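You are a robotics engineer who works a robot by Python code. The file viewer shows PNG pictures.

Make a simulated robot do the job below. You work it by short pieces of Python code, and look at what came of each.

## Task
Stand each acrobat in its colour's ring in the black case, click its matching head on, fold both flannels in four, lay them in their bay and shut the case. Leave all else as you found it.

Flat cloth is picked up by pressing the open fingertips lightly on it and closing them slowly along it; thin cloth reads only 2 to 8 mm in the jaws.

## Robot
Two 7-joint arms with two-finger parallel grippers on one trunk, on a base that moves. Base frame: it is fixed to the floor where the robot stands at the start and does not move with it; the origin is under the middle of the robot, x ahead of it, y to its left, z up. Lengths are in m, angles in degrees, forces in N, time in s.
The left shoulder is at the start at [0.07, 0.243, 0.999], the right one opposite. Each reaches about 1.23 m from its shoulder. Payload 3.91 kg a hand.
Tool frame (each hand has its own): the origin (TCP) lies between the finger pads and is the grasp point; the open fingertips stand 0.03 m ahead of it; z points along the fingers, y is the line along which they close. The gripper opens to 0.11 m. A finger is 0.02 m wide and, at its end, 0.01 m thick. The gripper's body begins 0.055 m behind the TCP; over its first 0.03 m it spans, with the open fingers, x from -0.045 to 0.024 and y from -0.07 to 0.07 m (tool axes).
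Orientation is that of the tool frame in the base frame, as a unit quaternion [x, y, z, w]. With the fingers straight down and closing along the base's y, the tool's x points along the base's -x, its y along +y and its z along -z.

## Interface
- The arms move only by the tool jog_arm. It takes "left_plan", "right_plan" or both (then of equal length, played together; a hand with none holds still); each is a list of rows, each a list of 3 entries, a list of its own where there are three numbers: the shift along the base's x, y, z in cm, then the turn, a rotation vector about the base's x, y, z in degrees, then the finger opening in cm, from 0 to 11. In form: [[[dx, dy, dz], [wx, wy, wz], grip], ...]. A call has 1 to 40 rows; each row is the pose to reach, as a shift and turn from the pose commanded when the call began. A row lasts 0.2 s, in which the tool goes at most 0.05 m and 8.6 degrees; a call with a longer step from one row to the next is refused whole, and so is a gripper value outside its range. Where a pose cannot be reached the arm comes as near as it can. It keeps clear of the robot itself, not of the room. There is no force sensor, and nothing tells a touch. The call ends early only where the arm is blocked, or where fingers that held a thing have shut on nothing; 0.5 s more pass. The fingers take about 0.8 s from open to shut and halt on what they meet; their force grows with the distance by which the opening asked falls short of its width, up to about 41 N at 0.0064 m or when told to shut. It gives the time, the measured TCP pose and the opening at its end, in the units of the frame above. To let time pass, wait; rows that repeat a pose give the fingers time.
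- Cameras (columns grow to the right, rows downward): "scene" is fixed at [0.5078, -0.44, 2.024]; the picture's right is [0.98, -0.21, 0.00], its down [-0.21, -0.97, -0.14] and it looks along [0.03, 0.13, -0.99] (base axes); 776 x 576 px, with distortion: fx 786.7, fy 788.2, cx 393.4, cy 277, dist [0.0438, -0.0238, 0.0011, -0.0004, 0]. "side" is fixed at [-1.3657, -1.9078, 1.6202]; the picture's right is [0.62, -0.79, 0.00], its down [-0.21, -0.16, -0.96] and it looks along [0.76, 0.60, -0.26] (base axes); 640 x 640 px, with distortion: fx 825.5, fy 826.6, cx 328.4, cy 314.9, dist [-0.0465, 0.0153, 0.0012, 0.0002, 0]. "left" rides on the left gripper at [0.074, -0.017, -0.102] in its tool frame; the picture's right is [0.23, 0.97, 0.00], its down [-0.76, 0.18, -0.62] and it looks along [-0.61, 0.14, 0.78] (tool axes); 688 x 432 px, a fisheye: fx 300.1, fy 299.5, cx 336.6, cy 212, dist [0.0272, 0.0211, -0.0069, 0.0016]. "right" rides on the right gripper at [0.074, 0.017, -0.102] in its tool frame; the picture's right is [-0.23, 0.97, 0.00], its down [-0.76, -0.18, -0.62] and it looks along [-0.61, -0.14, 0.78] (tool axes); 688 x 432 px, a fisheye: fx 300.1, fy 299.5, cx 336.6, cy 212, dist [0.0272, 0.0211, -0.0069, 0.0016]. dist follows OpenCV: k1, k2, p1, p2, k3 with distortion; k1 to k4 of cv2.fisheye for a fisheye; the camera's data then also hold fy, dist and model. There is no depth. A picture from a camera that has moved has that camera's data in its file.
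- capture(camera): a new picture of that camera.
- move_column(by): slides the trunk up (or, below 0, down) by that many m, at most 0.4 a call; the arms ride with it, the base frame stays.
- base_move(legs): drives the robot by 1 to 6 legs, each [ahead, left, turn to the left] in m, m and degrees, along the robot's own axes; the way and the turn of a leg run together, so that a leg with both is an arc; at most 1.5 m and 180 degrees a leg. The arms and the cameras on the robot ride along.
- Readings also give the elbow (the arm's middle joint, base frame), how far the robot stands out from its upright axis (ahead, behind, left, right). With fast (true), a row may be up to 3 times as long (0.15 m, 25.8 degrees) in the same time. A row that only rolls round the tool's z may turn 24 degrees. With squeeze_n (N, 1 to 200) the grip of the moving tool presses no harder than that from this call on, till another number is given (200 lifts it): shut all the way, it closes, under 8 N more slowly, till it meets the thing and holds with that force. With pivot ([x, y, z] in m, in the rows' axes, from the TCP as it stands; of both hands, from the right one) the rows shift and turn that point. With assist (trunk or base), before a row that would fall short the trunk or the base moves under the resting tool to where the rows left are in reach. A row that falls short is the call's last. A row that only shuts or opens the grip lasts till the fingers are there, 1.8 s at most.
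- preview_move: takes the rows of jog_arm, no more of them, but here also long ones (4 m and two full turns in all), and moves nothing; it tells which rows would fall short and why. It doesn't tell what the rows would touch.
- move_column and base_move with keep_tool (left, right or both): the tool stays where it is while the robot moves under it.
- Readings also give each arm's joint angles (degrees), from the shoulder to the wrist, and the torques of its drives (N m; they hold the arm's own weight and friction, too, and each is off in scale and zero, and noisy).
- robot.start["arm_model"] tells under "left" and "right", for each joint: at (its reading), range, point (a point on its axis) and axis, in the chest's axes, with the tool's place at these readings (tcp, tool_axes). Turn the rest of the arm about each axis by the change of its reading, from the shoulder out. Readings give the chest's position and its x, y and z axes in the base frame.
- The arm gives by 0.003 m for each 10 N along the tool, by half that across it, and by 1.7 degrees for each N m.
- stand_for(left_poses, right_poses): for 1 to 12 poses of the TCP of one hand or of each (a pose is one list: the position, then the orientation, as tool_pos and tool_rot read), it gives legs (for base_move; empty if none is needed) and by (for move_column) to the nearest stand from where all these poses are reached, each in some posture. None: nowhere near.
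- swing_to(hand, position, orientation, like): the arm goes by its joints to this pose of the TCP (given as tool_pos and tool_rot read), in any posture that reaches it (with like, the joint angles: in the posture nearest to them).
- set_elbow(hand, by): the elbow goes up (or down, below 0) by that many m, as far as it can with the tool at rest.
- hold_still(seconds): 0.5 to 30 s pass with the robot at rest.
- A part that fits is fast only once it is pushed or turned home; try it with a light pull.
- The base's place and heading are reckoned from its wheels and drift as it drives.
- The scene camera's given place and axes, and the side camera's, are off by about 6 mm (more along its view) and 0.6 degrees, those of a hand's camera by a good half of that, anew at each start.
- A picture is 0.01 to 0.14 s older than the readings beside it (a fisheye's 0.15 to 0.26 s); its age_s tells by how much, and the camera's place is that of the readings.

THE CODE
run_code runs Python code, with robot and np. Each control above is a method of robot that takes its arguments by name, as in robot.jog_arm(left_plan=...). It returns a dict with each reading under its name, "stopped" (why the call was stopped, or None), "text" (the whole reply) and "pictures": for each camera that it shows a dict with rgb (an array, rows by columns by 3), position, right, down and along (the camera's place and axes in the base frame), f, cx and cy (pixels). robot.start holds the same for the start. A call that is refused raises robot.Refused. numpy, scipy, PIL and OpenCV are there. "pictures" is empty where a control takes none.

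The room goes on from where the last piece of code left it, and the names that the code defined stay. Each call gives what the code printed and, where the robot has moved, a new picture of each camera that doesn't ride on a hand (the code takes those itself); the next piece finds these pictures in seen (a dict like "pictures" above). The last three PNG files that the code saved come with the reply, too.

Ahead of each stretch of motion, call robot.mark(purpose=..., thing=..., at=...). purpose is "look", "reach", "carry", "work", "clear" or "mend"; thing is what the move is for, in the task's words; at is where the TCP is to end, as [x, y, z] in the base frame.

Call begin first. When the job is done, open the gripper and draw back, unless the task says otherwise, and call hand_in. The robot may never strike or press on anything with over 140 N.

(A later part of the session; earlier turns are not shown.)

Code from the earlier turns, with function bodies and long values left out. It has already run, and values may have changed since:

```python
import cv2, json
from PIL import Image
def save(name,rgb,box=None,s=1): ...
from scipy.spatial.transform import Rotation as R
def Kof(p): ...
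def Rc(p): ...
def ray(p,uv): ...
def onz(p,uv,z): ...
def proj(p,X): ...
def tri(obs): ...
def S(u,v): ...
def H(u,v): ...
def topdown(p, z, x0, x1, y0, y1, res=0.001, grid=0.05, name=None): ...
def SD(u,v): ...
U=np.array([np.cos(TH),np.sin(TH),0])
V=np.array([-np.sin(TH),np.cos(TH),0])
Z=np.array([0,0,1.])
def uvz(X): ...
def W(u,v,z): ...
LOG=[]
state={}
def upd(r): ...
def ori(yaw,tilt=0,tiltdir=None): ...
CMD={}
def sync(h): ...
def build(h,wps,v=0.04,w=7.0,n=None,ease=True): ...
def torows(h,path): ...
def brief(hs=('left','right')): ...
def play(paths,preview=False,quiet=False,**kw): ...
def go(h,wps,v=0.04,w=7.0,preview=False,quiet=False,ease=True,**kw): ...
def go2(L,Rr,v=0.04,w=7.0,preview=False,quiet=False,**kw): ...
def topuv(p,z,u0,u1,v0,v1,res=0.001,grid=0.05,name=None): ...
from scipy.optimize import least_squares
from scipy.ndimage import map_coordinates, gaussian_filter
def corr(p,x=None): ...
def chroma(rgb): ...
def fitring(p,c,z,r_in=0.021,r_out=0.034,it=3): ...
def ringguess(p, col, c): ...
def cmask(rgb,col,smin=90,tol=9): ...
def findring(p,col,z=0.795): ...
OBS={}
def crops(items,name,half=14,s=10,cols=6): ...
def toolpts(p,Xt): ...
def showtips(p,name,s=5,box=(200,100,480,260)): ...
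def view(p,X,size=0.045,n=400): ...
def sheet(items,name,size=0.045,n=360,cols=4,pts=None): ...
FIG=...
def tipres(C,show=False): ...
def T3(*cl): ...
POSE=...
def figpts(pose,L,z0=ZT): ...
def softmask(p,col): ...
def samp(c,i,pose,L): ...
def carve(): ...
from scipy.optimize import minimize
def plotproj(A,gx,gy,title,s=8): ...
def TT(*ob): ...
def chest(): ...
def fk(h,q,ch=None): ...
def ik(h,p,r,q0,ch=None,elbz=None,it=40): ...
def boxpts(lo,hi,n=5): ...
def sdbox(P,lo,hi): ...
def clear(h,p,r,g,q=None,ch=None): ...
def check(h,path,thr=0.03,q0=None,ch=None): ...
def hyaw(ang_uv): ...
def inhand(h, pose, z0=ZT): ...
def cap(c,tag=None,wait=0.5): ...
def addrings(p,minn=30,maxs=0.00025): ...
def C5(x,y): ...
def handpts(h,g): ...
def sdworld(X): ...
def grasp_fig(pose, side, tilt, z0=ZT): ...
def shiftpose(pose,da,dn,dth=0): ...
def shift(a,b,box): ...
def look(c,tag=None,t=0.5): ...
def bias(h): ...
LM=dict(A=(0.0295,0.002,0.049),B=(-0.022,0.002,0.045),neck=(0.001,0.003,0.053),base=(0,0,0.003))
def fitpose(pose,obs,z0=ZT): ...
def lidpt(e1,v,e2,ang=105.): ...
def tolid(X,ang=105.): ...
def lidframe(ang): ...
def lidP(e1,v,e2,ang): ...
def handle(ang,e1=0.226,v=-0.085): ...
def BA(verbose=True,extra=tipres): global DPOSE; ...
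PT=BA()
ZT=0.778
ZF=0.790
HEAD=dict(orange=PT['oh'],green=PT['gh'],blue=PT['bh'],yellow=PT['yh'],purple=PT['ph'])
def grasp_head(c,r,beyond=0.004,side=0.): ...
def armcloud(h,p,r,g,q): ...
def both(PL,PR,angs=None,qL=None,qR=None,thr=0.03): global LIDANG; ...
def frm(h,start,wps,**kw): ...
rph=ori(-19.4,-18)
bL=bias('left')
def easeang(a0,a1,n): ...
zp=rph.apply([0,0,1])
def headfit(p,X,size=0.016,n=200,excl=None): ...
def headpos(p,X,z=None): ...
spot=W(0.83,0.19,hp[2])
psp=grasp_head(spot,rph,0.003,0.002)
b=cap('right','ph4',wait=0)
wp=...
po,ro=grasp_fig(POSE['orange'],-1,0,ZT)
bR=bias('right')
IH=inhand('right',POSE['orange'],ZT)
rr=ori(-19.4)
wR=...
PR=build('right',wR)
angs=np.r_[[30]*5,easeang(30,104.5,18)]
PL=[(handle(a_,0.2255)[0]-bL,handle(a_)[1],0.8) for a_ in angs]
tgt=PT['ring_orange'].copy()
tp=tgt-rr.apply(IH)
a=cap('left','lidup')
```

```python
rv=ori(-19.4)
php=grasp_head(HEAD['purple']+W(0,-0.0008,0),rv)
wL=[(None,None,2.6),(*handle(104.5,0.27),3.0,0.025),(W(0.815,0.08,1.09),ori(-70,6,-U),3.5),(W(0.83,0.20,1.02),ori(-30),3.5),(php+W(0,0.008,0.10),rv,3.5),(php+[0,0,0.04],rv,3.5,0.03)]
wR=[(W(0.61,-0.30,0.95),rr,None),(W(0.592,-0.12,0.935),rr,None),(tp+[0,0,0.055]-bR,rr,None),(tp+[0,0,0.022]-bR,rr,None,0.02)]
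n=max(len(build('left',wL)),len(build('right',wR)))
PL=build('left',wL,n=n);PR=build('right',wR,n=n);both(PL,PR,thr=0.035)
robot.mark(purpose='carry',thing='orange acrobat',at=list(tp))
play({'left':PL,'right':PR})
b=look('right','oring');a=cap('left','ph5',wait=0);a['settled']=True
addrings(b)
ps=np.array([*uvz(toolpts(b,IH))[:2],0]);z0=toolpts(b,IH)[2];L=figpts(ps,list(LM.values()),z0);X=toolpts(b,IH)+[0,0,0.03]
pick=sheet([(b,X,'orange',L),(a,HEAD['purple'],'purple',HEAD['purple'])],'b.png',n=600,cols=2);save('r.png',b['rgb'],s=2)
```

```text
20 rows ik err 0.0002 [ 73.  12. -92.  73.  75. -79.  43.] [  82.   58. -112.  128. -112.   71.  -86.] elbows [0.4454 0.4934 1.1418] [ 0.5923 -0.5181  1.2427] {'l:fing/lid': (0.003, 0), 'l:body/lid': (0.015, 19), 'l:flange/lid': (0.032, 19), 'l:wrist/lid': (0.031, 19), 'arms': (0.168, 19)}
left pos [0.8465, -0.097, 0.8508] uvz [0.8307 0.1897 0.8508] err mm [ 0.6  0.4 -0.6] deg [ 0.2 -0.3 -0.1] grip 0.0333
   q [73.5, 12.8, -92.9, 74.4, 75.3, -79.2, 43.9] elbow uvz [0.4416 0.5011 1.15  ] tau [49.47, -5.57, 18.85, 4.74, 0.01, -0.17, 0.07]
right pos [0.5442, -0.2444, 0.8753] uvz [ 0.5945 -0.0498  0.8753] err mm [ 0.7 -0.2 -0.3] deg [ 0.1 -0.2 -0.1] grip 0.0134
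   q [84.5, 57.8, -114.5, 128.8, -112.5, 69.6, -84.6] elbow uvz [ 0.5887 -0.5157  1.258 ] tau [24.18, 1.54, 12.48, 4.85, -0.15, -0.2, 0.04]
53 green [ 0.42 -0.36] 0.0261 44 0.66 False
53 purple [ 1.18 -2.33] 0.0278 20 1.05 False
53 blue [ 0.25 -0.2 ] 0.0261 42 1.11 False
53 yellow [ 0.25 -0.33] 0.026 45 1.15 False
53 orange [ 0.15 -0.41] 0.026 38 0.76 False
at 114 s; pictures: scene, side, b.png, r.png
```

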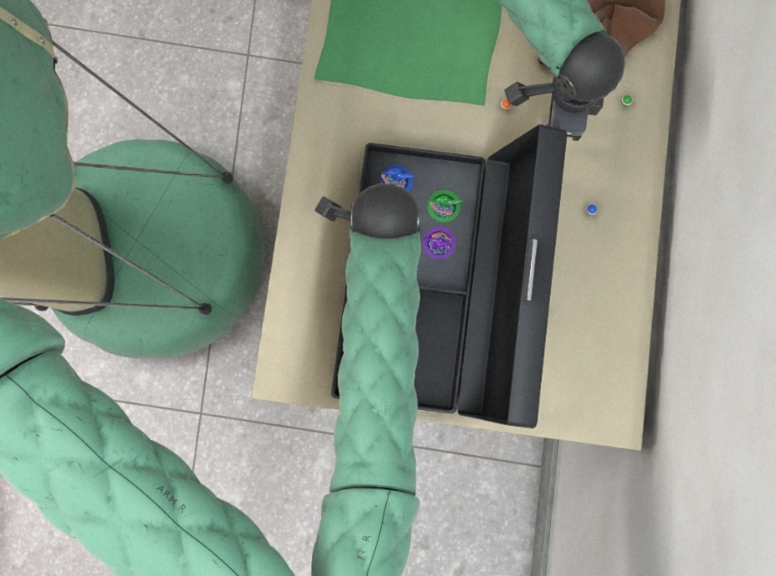

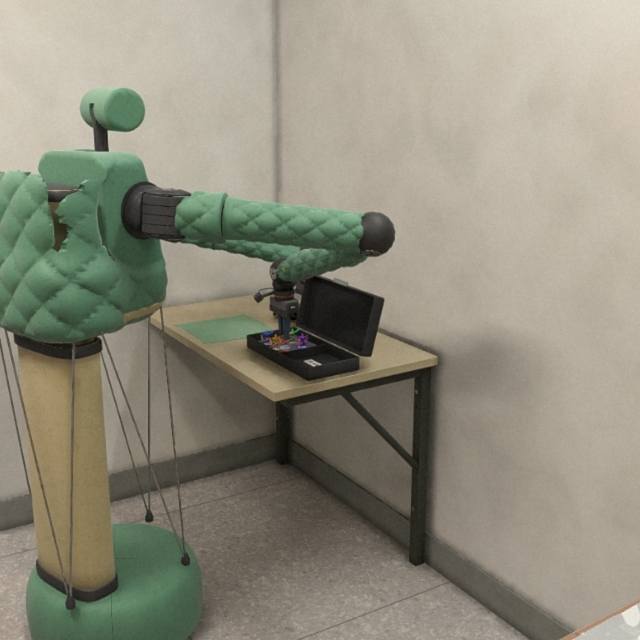

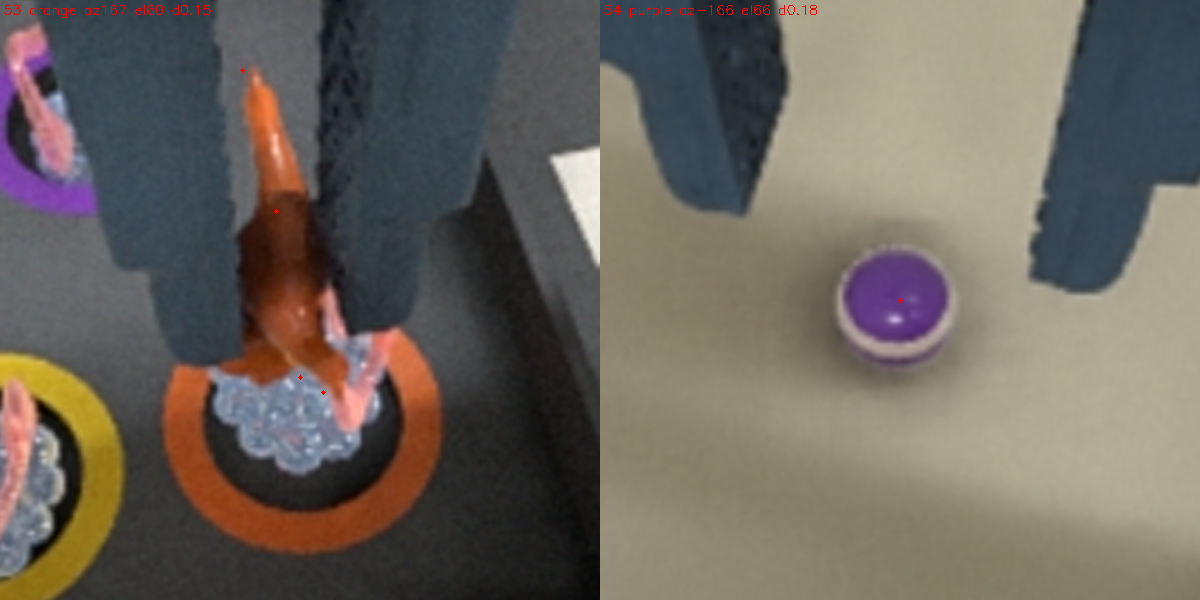

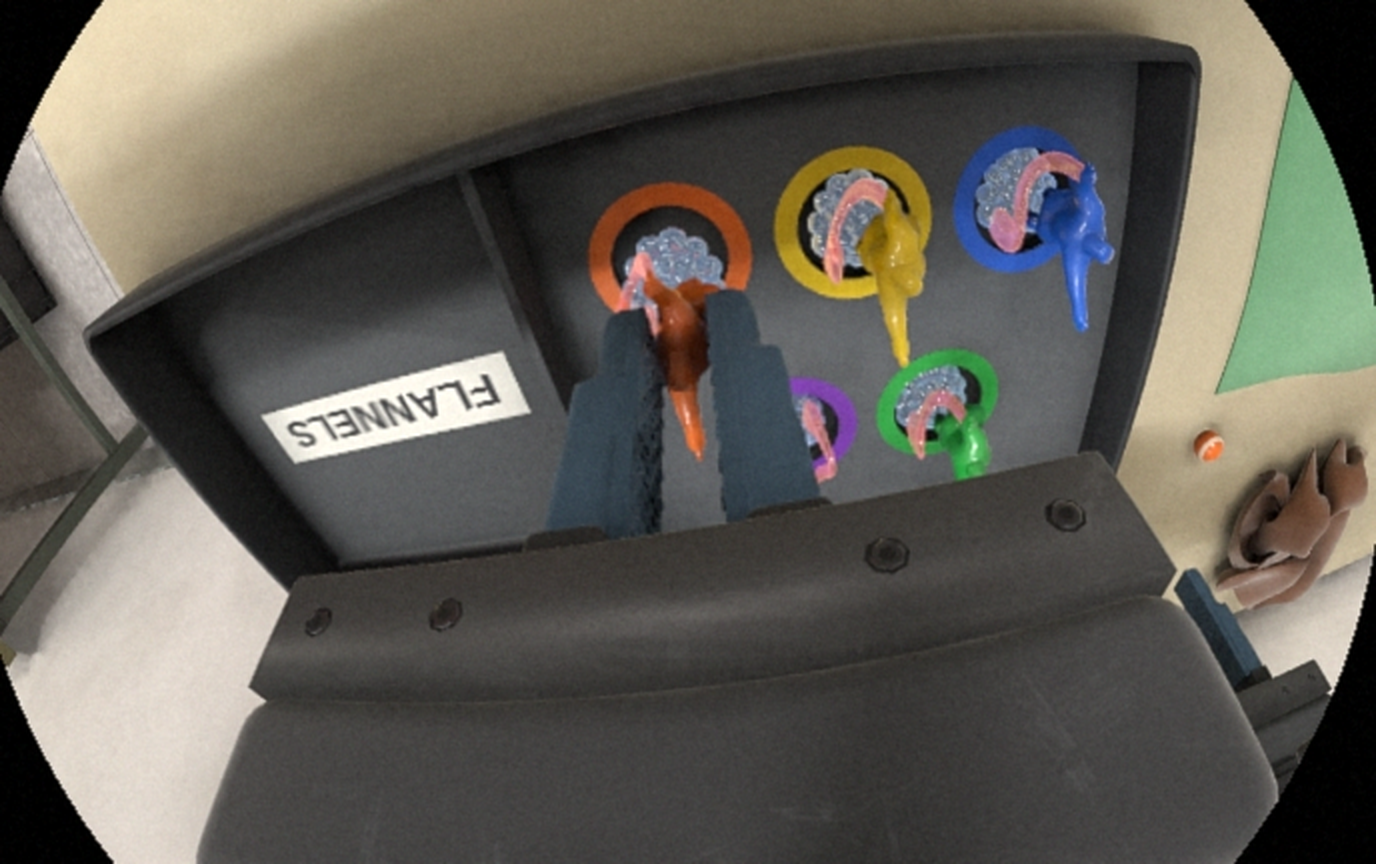

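```python
bR=bias('right');tp2=tp+W(0,-0.0003,0)-bR*[1,1,0]
go('right',[(tp2+[0,0,0.008],rr,None,0.012),(tp2,rr,None,0.005)],ease=False)
pw=W(0.635,-0.215,0.885)
robot.mark(purpose='clear',thing='orange acrobat',at=list(pw))
go('right',[(None,None,3.0)],quiet=True)
b=cap('right','orel',wait=0);b['settled']=True
go('right',[(tp2+[0,0,0.045],rr,3.0,0.025),(W(0.615,-0.13,0.905),ori(-5),3.5),(pw,ori(12),3.5)])
c=look('right','necks');addrings(c,maxs=0.002);s=cap('scene','five',wait=0);s['settled']=True
POSE['orange_r']=np.array([*uvz(tgt)[:2],0.])
save('r.png',c['rgb'],s=2)
COLS=['purple','green','blue','yellow','orange']
NECK={k:figpts(POSE[k+'_r'],LM['neck'],ZF)[0] for k in COLS}
print([(p['i'],p['cam'][0],p['tag']) for p in LOG if p.get('settled')])
```

```text
right pos [0.5436, -0.2452, 0.8527] uvz [ 0.5942 -0.0507  0.8527] err mm [-0.2 -0.8  0. ] deg [ 0.1 -0.2 -0.1] grip 0.0134
   q [82.6, 57.2, -115.0, 127.6, -114.4, 68.3, -84.5] elbow uvz [ 0.5896 -0.5122  1.247 ] tau [23.7, 2.75, 12.16, 5.89, -0.22, -0.2, 0.07]
right pos [0.528, -0.4145, 0.8846] uvz [ 0.6357 -0.2156  0.8846] err mm [ 0.5 -0.8 -0.4] deg [ 0.1 -0.3  0.2] grip 0.0354
   q [89.6, 76.9, -118.7, 127.6, -109.6, 67.1, -137.4] elbow uvz [ 0.4644 -0.6443  1.284 ] tau [18.21, -2.63, 13.22, 4.22, -0.22, -0.04, 0.19]
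56 purple [-0.05 -0.17] 0.0261 26 0.22 False
56 blue [-0.38 12.53] 0.025 28 2.72 False
56 yellow [ 0.   -0.29] 0.0264 37 1.93 True
56 orange [-0.2  -0.19] 0.0261 44 0.47 True
[(0, 's', 'start'), (1, 's', 'start'), (2, 'l', 'start'), (3, 'r', 'start'), (11, 'l', 'purple4'), (12, 'l', 'purple5'), (16, 'l', 'prel'), (20, 'l', 'green3'), (30, 'l', 'blue2'), (31, 'l', 'blue3'), (32, 'l', 'bring'), (33, 'l', 'brel'), (34, 'l', 'wait1'), (36, 'r', 'y1'), (37, 'r', 'y2'), (38, 'r', 'yring'), (39, 'l', 'yring'), (40, 'r', 'yrel'), (41, 'l', 'yrel'), (43, 'l', 'handle1'), (46, 'r', 'ph1'), (47, 'r', 'ph2'), (49, 'r', 'ph4'), (50, 'r', 'or1'), (51, 'r', 'or2'), (53, 'r', 'oring'), (54, 'l', 'ph5'), (55, 'r', 'orel'), (56, 'r', 'necks'), (57, 's', 'five')]
at 119 s; pictures: scene, side, r.png
```

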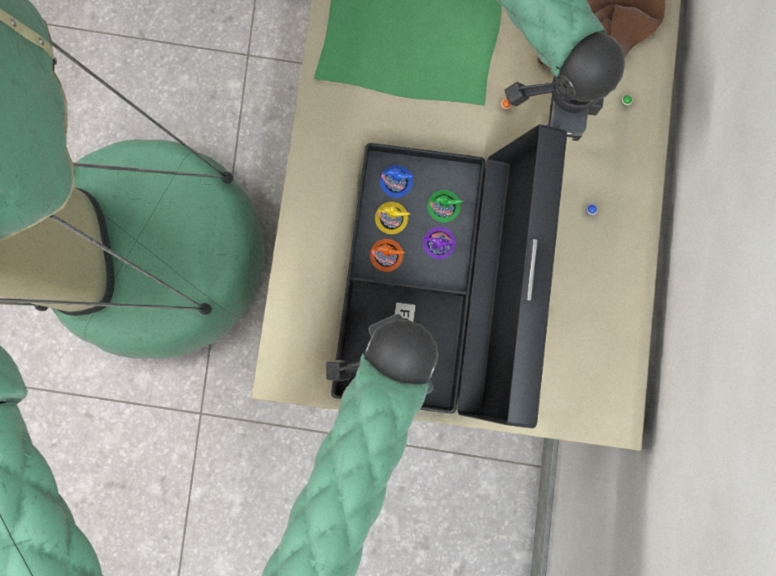

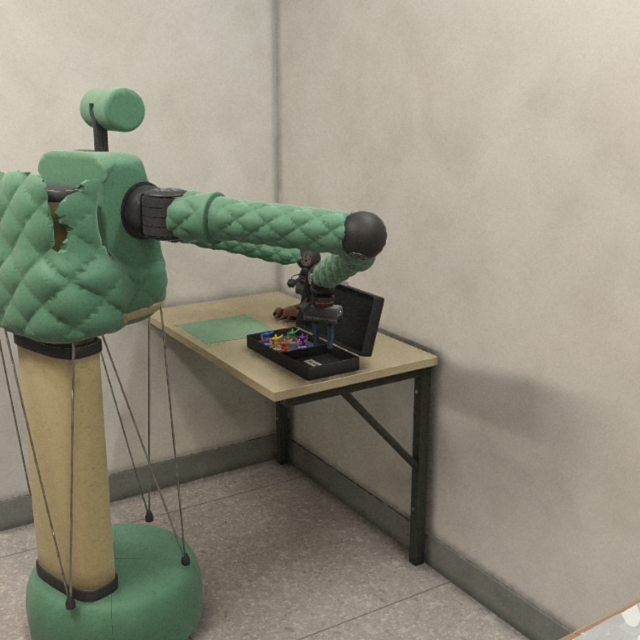

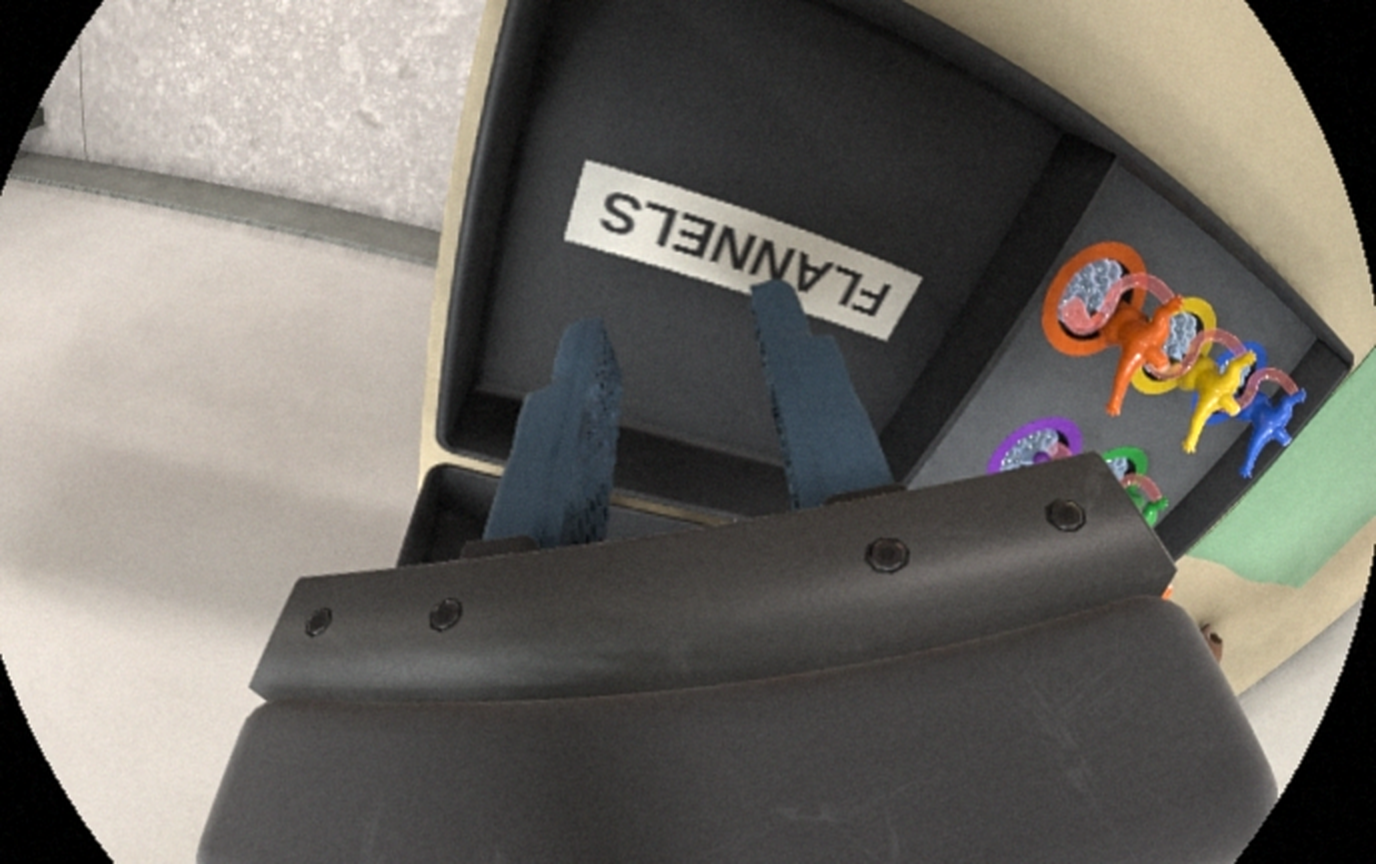

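```python
del OBS[(56,'ring_yellow')]
NV=dict(purple=[16,32,34,43,17],green=[26,32,34,41,53],blue=[33,34,38,53,56],yellow=[40,41,53,55,56],orange=[55,56])
its=[(LOG[i],NECK[c],c,NECK[c]) for c in COLS[:2] for i in NV[c]]
pickA=sheet(its,'a.png',size=0.012,n=300,cols=5)
its=[(LOG[i],NECK[c],c,NECK[c]) for c in COLS[2:] for i in NV[c]]
pickB=sheet(its,'b.png',size=0.012,n=300,cols=5)
```

```text
at 119 s; pictures: a.png, b.png
```

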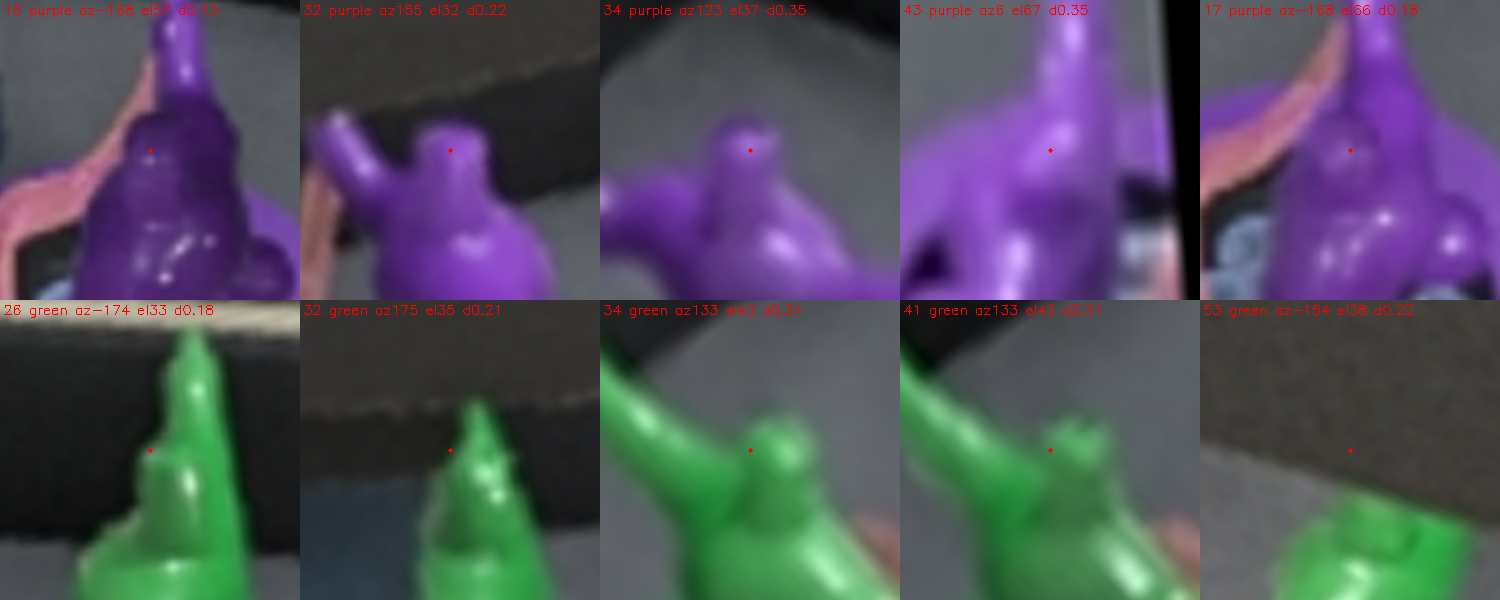

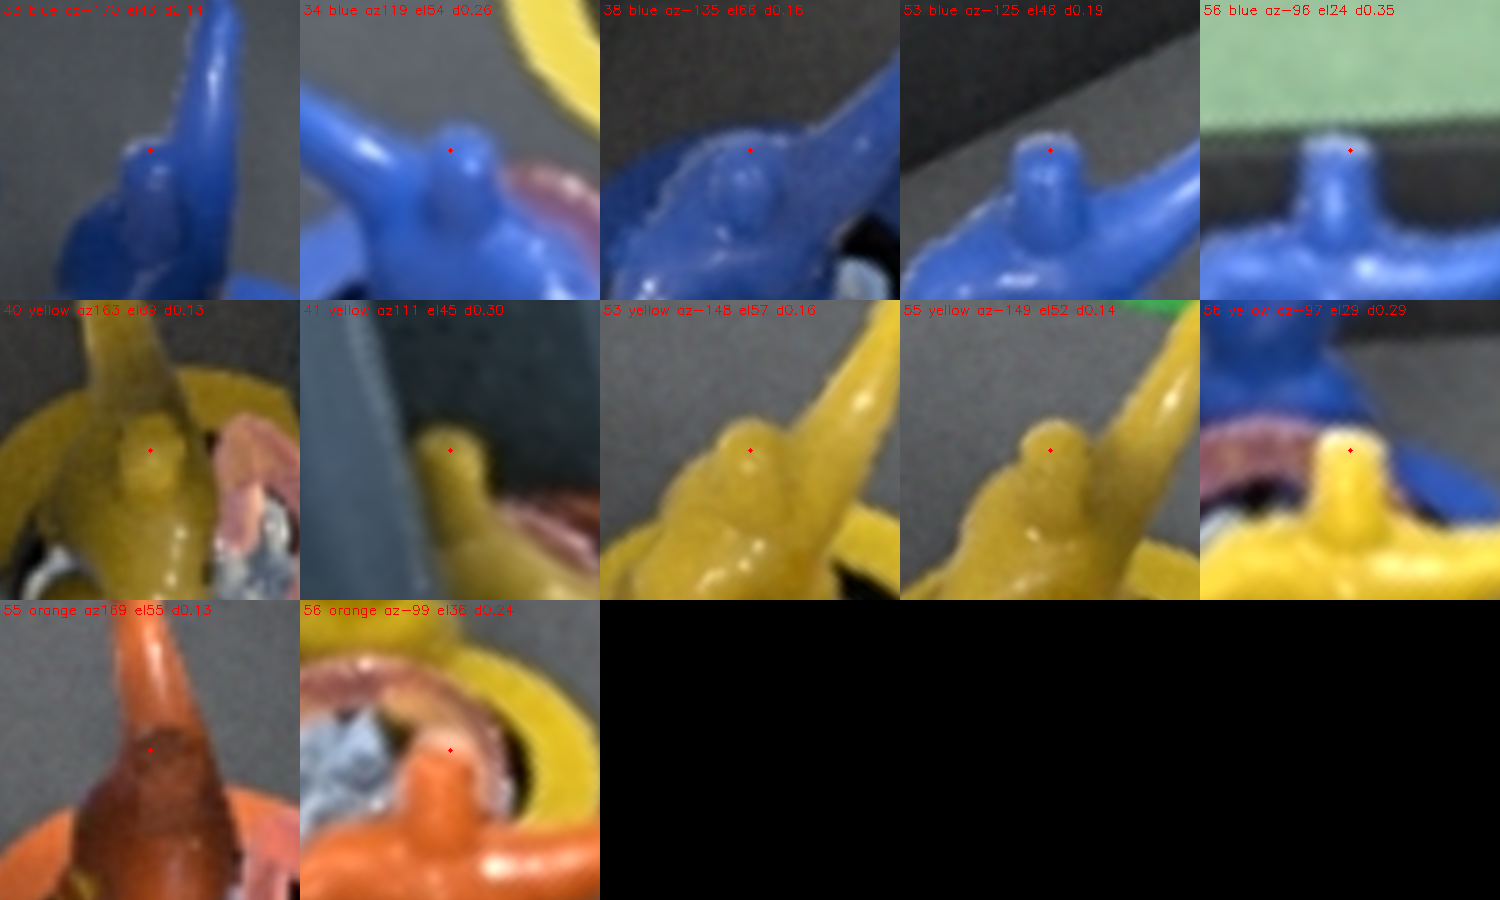

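```python
NC=dict(purple=[pickA(157,136),pickA(451,137),pickA(745,135)],green=[pickA(173,462),pickA(779,436),pickA(466,462)],
 blue=[pickB(151,159),pickB(464,145),pickB(745,157),pickB(1046,152),pickB(1337,144)],yellow=[pickB(152,440),pickB(450,444),pickB(750,441),pickB(1053,442),pickB(1350,440)],orange=[pickB(165,749),pickB(441,745)])
for c,ob in NC.items():
    X,e=tri([(corr(LOG[i]),uv) for i,uv in ob]);print(c,uvz(X),np.round(e,1).tolist())
ZN=0.8435
def neckfit(c):
    o=least_squares(lambda x:np.concatenate([(proj(corr(LOG[i]),[x[0],x[1],ZN])-uv)*np.linalg.norm(LOG[i]['position']-NECK[c])/0.3 for i,uv in NC[c]]),NECK[c][:2],x_scale=1e-3)
    NECK[c]=np.array([*o.x,ZN]);print(c,uvz(NECK[c]),np.round(o.fun,2))
for c in COLS: neckfit(c)
HM=dict(R=0.0085,rb=0.0089,h0=0.0012,h1=0.0036)
def rendhead(o,D,c,ax=Z,M=None):
    """class per ray: 0 none, 1 colour, 2 band"""
    M=M or HM;oc=o-c;b=D@oc;disc=b*b-(oc@oc-M['R']**2);ts=np.where(disc>0,-b-np.sqrt(np.maximum(disc,0)),9)
    dz=D@ax;oz=oc@ax;Dp=D-dz[:,None]*ax;op=oc-oz*ax;A=(Dp*Dp).sum(1);B=Dp@op;C=op@op-M['rb']**2;d2=B*B-A*C;sq=np.sqrt(np.maximum(d2,0))
    t0=(-B-sq)/A;t1=(-B+sq)/A;ta=(M['h1']-oz)/dz;tb=(M['h0']-oz)/dz
    tin=np.maximum(t0,np.minimum(ta,tb));tout=np.minimum(t1,np.maximum(ta,tb));tb_=np.where((d2>0)&(tin<tout),tin,9)
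    return np.where(np.minimum(ts,tb_)>8,0,np.where(tb_<ts,2,1))
def headfit2(p,X,col,size=0.014,n=112,tilt=False,M=None,show=None,keep=None):
    im,uv,inf=view(p,X,size,n);q=corr(p);D=ray(q,uv.reshape(-1,2));o=q['position']
    I=cv2.cvtColor(im,cv2.COLOR_RGB2LAB).astype(float);ab=I[...,1:]-128;Lm=I[...,0]
    ab=ab/(Lm[...,None]+25)*100
    d=X-o;d/=np.linalg.norm(d);r=np.cross(d,Z);r/=np.linalg.norm(r);dn=np.cross(d,r)
    yy,xx=np.mgrid[:n,:n];rad=np.hypot(xx-n/2,yy-n/2)*2*size/n
    cv_=np.median(ab[(rad<0.004)],0);bg=np.median(ab[(rad>0.0115)],0);e=(cv_-bg);s=np.clip((ab-bg)@e/(e@e),0,1)
    sig=0.55*inf[2]/p['f']/(2*size/n)
    def model(x):
        ax=Z if not tilt else R.from_rotvec([x[2]*0.05,x[3]*0.05,0]).apply(Z)
        k=rendhead(o,D,X+(x[0]*r+x[1]*dn)*1e-3,ax,M).reshape(n,n);return k,gaussian_filter((k==1)*1.0,sig)
    w=np.ones((n,n)) if keep is None else keep(xx,yy)
    f=lambda x:(w*(model(x)[1]-s)**2).sum()
    best=min((f([dx,dy,0,0]),dx,dy) for dx in np.arange(-3,3.1,1) for dy in np.arange(-3,3.1,1))
    x0=np.array([best[1],best[2]]+([0,0] if tilt else []),float)
    op=minimize(f,x0,method='Nelder-Mead',options=dict(initial_simplex=np.vstack([x0,x0+0.6*np.eye(len(x0))]),xatol=0.02,fatol=0.05))
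    Y=X+(op.x[0]*r+op.x[1]*dn)*1e-3
    if show is not None:
        k=model(op.x)[0];big=cv2.resize(im,None,fx=4,fy=4,interpolation=cv2.INTER_CUBIC);kk=cv2.resize(k.astype(np.uint8),None,fx=4,fy=4,interpolation=cv2.INTER_NEAREST)
        big[(np.diff(kk,axis=0,append=0)!=0)|(np.diff(kk,axis=1,append=0)!=0)]=(0,255,255);show.append(big)
    return proj(q,Y),op.fun,(op.x[2:]*np.degrees(0.05) if tilt else None)
sh=[]
tests=[(54,HEAD['purple'],'purple'),(49,HEAD['purple'],'purple'),(30,HEAD['blue'],'blue'),(36,HEAD['yellow'],'yellow'),(34,HEAD['orange'],'orange'),(9,HEAD['green'],'green')]
for i,X,c in tests:
    px,f,_=headfit2(LOG[i],X,c,show=sh);print(i,c,uvz(onz(corr(LOG[i]),px,X[2])),round(f))
Image.fromarray(np.vstack([np.hstack(sh[:3]),np.hstack(sh[3:])])).save('a.png')
```

```text
purple [ 0.6743 -0.0262  0.8438] [[-0.1, -0.2], [-0.0, 0.2], [0.1, -0.0]]
green [0.6742 0.0385 0.8432] [[0.3, 0.5], [0.5, -0.6], [-1.0, 0.4]]
blue [0.5943 0.0703 0.8436] [[-0.4, 0.8], [0.1, -0.1], [-0.1, -0.2], [0.2, -0.5], [-0.1, -0.0]]
yellow [0.5955 0.0106 0.8439] [[0.4, -0.7], [-0.2, 0.3], [-0.4, -0.1], [0.2, -0.1], [-0.1, 0.1]]
orange [ 0.5945 -0.0505  0.8443] [[0.1, 0.1], [0.0, -0.1]]
purple [ 0.6745 -0.0263  0.8435] [-0.19 -0.12  0.01 -0.    0.25 -0.04]
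green [0.674  0.0386 0.8435] [ 0.22  0.42  0.4  -0.6  -0.69  0.38]
blue [0.5944 0.0703 0.8435] [-0.15  0.32  0.24 -0.05 -0.09 -0.07  0.05 -0.29 -0.28 -0.09]
yellow [0.5956 0.0106 0.8435] [ 0.27 -0.36  0.19  0.2  -0.28 -0.13 -0.01 -0.19 -0.48 -0.07]
orange [ 0.5948 -0.0502  0.8435] [ 0.34 -0.24 -0.51 -0.25]
54 purple [0.8291 0.1903 0.7854] 141
49 purple [0.8296 0.1892 0.7854] 205
30 blue [0.9105 0.0641 0.7853] 169
36 yellow [ 0.849  -0.1083  0.7854] 101
34 orange [0.7562 0.221  0.7855] 114
9 green [0.9488 0.2531 0.7854] 108
at 119 s; pictures: a.png
```

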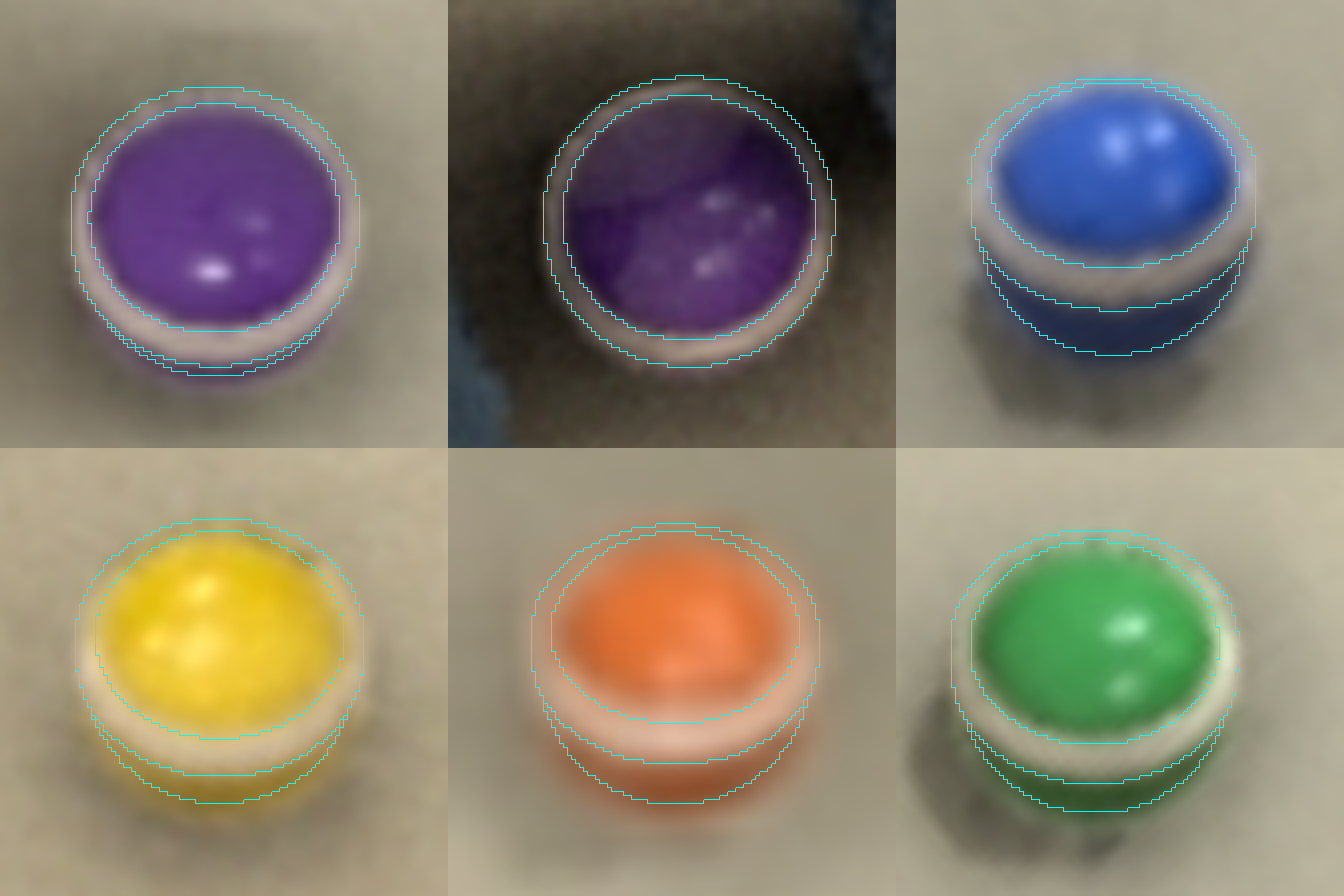

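```python
ZN=0.8437
for c in COLS: NECK[c][2]=ZN
res_=[]
for M in[dict(R=a_,rb=b_,h0=c_,h1=d_) for a_,b_,c_,d_ in[(.0085,.0089,.0012,.0036),(.0087,.0089,.002,.004),(.0087,.0087,.002,.004),(.0089,.0089,.0022,.0044),(.0089,.0089,.0026,.0046),(.0087,.0089,.0026,.0043),(.0091,.009,.0026,.0048)]]:
    tot=[headfit2(LOG[i],X,c,M=M)[1] for i,X,c in(tests[0],tests[2],tests[3],tests[5])];res_.append((sum(tot),M));print(np.round(tot),M)
HM=min(res_,key=lambda t:t[0])[1];sh=[]
for i,X,c in tests:
    px,f,_=headfit2(LOG[i],X,c,show=sh);print(i,c,uvz(onz(corr(LOG[i]),px,X[2])),round(f))
px,f,_=headfit2(LOG[54],HEAD['purple'],'purple');hp=onz(corr(LOG[54]),px,0.7854)
php=grasp_head(hp,rv,0.0035)
robot.mark(purpose='reach',thing='purple head',at=list(php))
bL2=bias('left')
go('left',[(php+[0,0,0.012]-bL2,rv,3.0,0.016),(php-bL2,rv,2.7,0.007)],quiet=True,ease=False)
go('left',[(None,None,0)],squeeze_n=20)
a=cap('left','ph6',wait=0);a['settled']=True
px,f,_=headfit2(a,hp,'purple',show=sh);h2=onz(corr(a),px,0.7854);print(uvz(h2),'in tool',R.from_quat(a['tq']).inv().apply(h2-a['tp']),f)
Image.fromarray(np.vstack([np.hstack(sh[:3]),np.hstack([sh[3],sh[5],sh[6]])])).save('a.png')
```

```text
[141. 169. 101. 108.] {'R': 0.0085, 'rb': 0.0089, 'h0': 0.0012, 'h1': 0.0036}
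[182. 246.  89. 142.] {'R': 0.0087, 'rb': 0.0089, 'h0': 0.002, 'h1': 0.004}
[215. 274. 108. 172.] {'R': 0.0087, 'rb': 0.0087, 'h0': 0.002, 'h1': 0.004}
[231. 297.  88. 175.] {'R': 0.0089, 'rb': 0.0089, 'h0': 0.0022, 'h1': 0.0044}
[219. 313.  99. 176.] {'R': 0.0089, 'rb': 0.0089, 'h0': 0.0026, 'h1': 0.0046}
[165. 268.  99. 141.] {'R': 0.0087, 'rb': 0.0089, 'h0': 0.0026, 'h1': 0.0043}
[288. 369. 110. 229.] {'R': 0.0091, 'rb': 0.009, 'h0': 0.0026, 'h1': 0.0048}
54 purple [0.8291 0.1903 0.7854] 141
49 purple [0.8296 0.1892 0.7854] 205
30 blue [0.9105 0.0641 0.7853] 169
36 yellow [ 0.849  -0.1083  0.7854] 101
34 orange [0.7562 0.221  0.7855] 114
9 green [0.9488 0.2531 0.7854] 108
left pos [0.8459, -0.0952, 0.8118] uvz [0.8295 0.1912 0.8118] err mm [ 1.3  0.1 -0.3] deg [ 0.1 -0.2 -0.2] grip 0.0162
   q [71.0, 12.2, -93.2, 72.0, 73.7, -77.1, 42.5] elbow uvz [0.4376 0.4944 1.127 ] tau [48.89, -4.74, 18.35, 5.66, -0.01, -0.03, 0.17]
[0.8297 0.1917 0.7854] in tool [-0.0001  0.0005  0.0263] 352.17143386538794
at 121 s; pictures: scene, side, a.png
```

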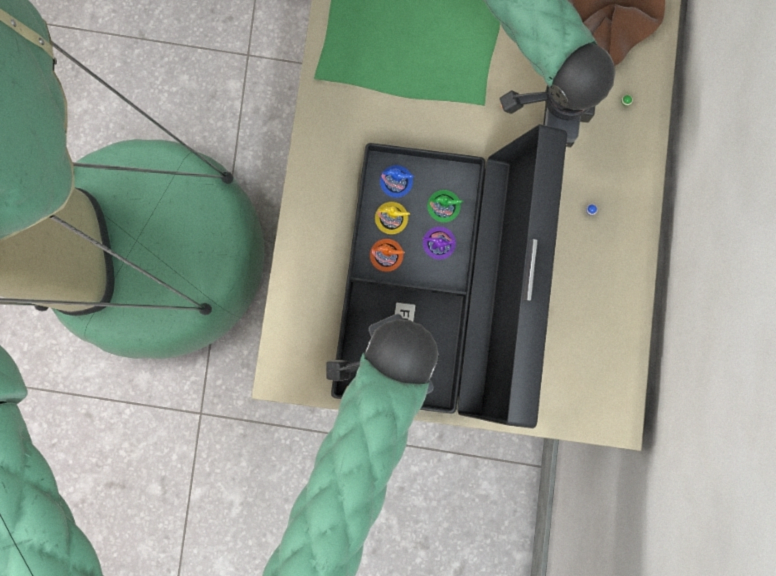

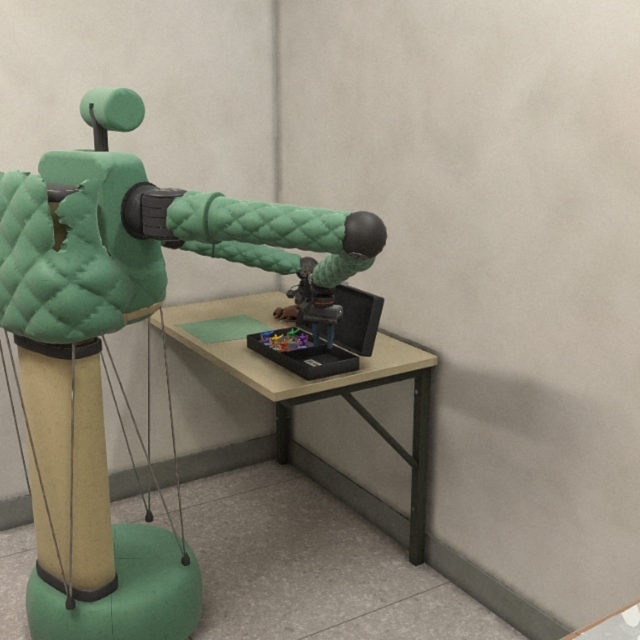

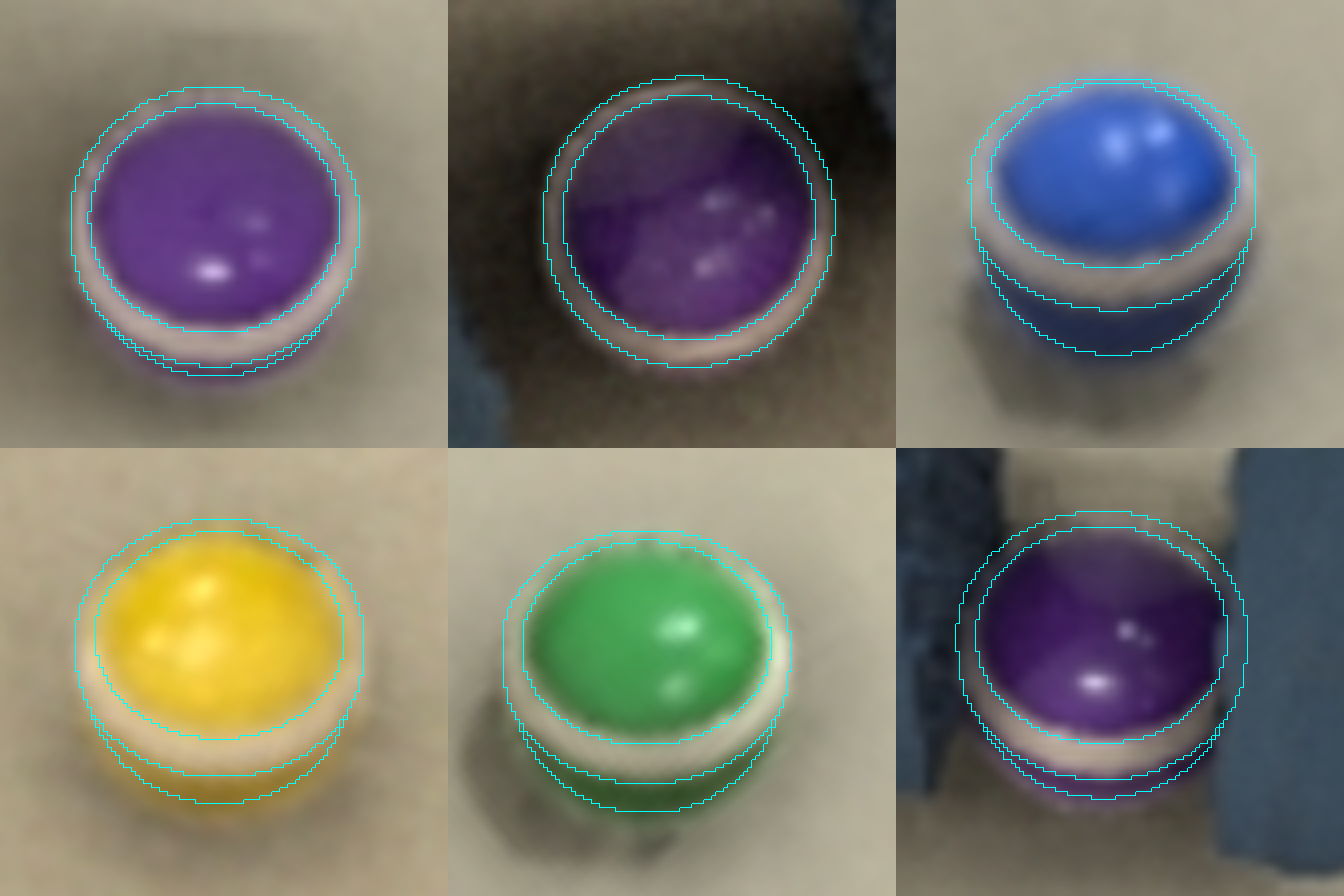

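```python
IHH=np.array([0.0002,0.0002,0.0263])
def over(c,dz,r=rv,ih=None): return NECK[c]+[0,0,dz]-r.apply(IHH if ih is None else ih)   # dz: head centre above the neck's top
wL=[(php+W(0,0.012,0.05),rv,None,0.025),(W(0.73,0.215,0.91),rv,None),(W(0.665,0.14,0.92),rv,None),(over('purple',0.045)+W(0,0.02,0),rv,None),(over('purple',0.025),rv,None,0.02)]
wR=[(W(0.64,-0.215,0.885),ori(-28),3.5)]
PL=build('left',wL);PR=build('right',wR,n=len(PL));both(PL,PR,thr=0.035)
robot.mark(purpose='carry',thing='purple head',at=list(over('purple',0.0)))
play({'left':PL,'right':PR})
a=look('left','pn1');b=cap('right','pn1',wait=0);b['settled']=True
hc=toolpts(a,IHH);addrings(a,maxs=0.0004)
def circ(c,r=0.0026,n=8): return [c+r*(np.cos(t)*U+np.sin(t)*V) for t in np.linspace(0,2*np.pi,n,endpoint=False)]
pick=sheet([(x,NECK['purple']+[0,0,0.01],'purple',[NECK['purple'],hc]+circ(NECK['purple'])) for x in(a,b)],'a.png',size=0.025,n=750,cols=2)
print(uvz(hc),uvz(NECK['purple']))
```

```text
14 rows ik err 0.0001 [ 72.   5. -94.  93.  72. -86.  70.] [  88.   76. -117.  126. -109.   67.  -98.] elbows [0.4735 0.4293 1.1337] [ 0.4737 -0.6406  1.2795] {'l:fing/table': (0.017, 0), 'l:body/lid': (0.019, 0), 'l:wrist/lid': (0.024, 0), 'arms': (0.073, 13)}
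left pos [0.6285, -0.2502, 0.8949] uvz [ 0.6759 -0.0272  0.8949] err mm [ 0.9 -1.1 -0.1] deg [ 0.1 -0.  -0.2] grip 0.0157
   q [72.8, 4.9, -94.2, 94.0, 71.9, -85.6, 70.8] elbow uvz [0.47   0.4327 1.14  ] tau [43.28, -7.14, 19.29, 6.05, -0.22, -0.05, 0.17]
right pos [0.5325, -0.4155, 0.885] uvz [ 0.6403 -0.215   0.885 ] err mm [ 0.3 -0.1  0. ] deg [-0.1 -0.2  0.2] grip 0.0354
   q [87.5, 76.8, -116.0, 127.1, -109.4, 67.8, -97.7] elbow uvz [ 0.465  -0.6431  1.28  ] tau [17.75, 0.47, 12.77, 4.14, -0.23, -0.22, 0.05]
59 green [-0.01  0.39] 0.0259 45 1.15 False
59 purple [-0.06  0.4 ] 0.0259 48 0.59 False
59 blue [-1.78  2.98] 0.0284 37 2.15 False
59 yellow [0.29 0.29] 0.0257 28 0.86 False
[ 0.6756 -0.0268  0.8686] [ 0.6745 -0.0263  0.8437]
at 125 s; pictures: scene, side, a.png
```

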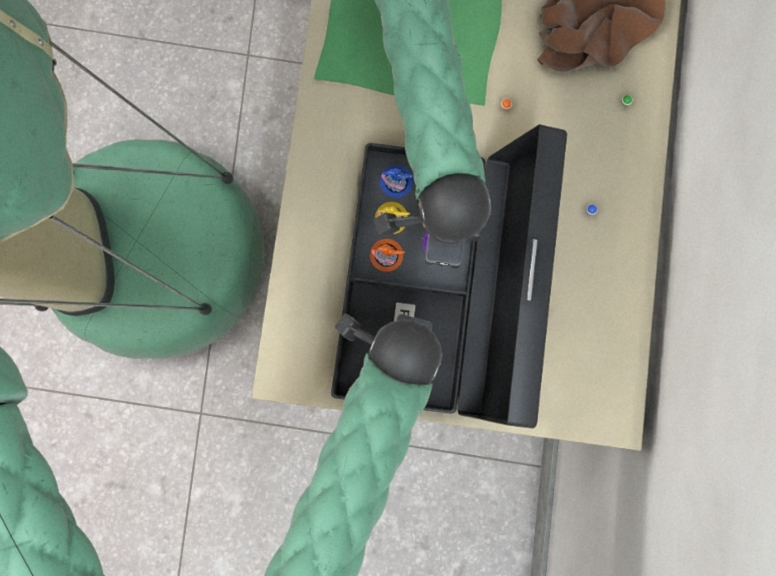

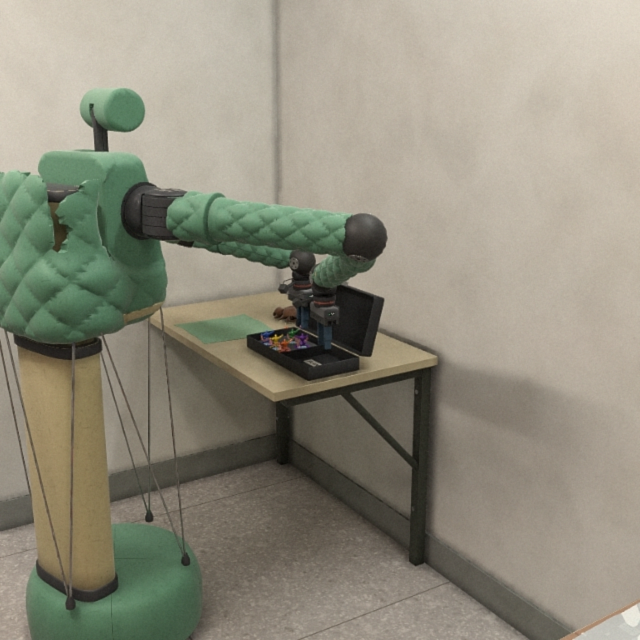

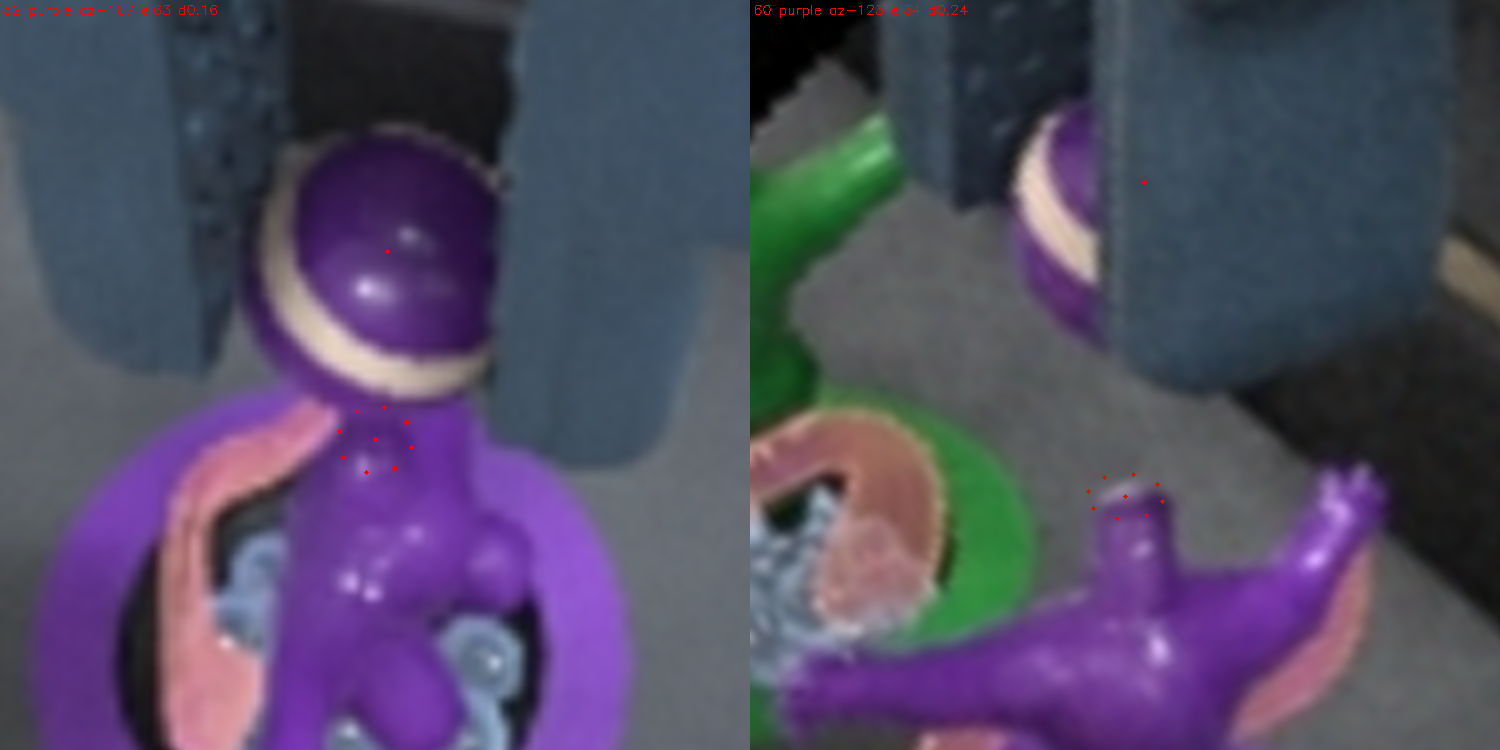

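```python
def headoverlay(p,c,ax,size=0.014,n=560,M=None,X=None):
    im,uv,inf=view(p,c if X is None else X,size,n);q=corr(p);k=rendhead(q['position'],ray(q,uv.reshape(-1,2)),c,ax,M).reshape(n,n);im=im.copy()
    e=(np.diff(k,axis=0,append=0)!=0)|(np.diff(k,axis=1,append=0)!=0);e[-1]=0;e[:,-1]=0;im[e]=(0,255,255);return im
HM=dict(R=0.0086,rb=0.0088,h0=0.0018,h1=0.0040)
def curves(p,c,ax,M=None):
    """distance helpers for clicked points"""
    pass
def fitclicks(obs,c0,ax0=Z,M=None,prior=None):
    M=M or HM
    def res(x):
        c=c0+x[:3]*1e-3;ax=R.from_rotvec([x[3]*.1,x[4]*.1,0]).apply(ax0);out=[]
        e1=np.cross(ax,U);e1/=np.linalg.norm(e1);e2=np.cross(ax,e1);t=np.linspace(0,2*np.pi,720)[:,None]
        for kind,(i,uv) in obs:
            q=corr(LOG[i]);d=ray(q,uv);o=q['position']
            if kind=='sil': out.append((np.linalg.norm(np.cross(c-o,d))-M['R'])*1e3)
            else:
                h,r=(M['h1'],np.sqrt(M['R']**2-M['h1']**2)) if kind=='top' else (M['h0'],M['rb'])
                P_=c+h*ax+r*(np.cos(t)*e1+np.sin(t)*e2);P_=P_[((P_-c)@d<0.002)]
                k=np.linalg.norm(np.cross(P_-o,d),axis=1).argmin()
                # signed: how far the ray misses the ring's plane point
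                tt=(c+h*ax-o)@ax/(d@ax);Y=o+tt*d;out.append(np.sign(np.linalg.norm(Y-c-h*ax)-r)*np.linalg.norm(np.cross(P_[k]-o,d))*1e3)
        if prior is not None: out+=list(prior(c,ax))
        return np.array(out)
    o=least_squares(res,np.zeros(5),diff_step=None,x_scale=1.0,jac=lambda x:np.stack([(res(x+0.1*e)-res(x-0.1*e))/0.2 for e in np.eye(5)],1))
    return c0+o.x[:3]*1e-3,R.from_rotvec([o.x[3]*.1,o.x[4]*.1,0]).apply(ax0),o.fun
obs=[('sil',pick(*xy)) for xy in[(246,270),(262,345),(295,383),(1010,215),(1030,290),(1075,332),(1085,100)]]+\
 [('top',pick(*xy)) for xy in[(297,215),(305,285),(345,328),(420,355),(475,350),(330,157),(400,135),(470,162),(1050,175),(1070,215),(1095,235),(1058,125)]]+\
 [('bot',pick(*xy)) for xy in[(263,250),(280,315),(340,370),(420,395),(470,388),(1017,200),(1045,245),(1092,280)]]
c1,ax1,e=fitclicks(obs,hc-[0,0,0.002],R.from_rotvec(U*np.radians(22)).apply(Z));print(uvz(c1),uvz(ax1),np.degrees(np.arccos(ax1[2])),np.round(e,2))
rt=R.from_quat(a['tq']);print('in tool',rt.inv().apply(c1-a['tp']),rt.inv().apply(ax1))
Image.fromarray(np.hstack([headoverlay(x,c1,ax1) for x in(a,b)])).save('a.png')
```

```text
[ 0.6754 -0.0269  0.8658] [ 0.0851 -0.3363  0.9379] 20.29812350092906 [ 0.22  0.33  0.21 -0.04 -0.05 -0.15 -0.01 -0.25  0.22  0.09 -0.17  0.   -0.19  0.22  0.29 -0.32 -0.13 -0.2  -0.28 -0.04  0.28  0.11  0.18  0.31  0.14 -0.02
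 -0.08]
in tool [0.0004 0.0001 0.0291] [-0.0864 -0.3337 -0.9387]
at 125 s; pictures: a.png
```

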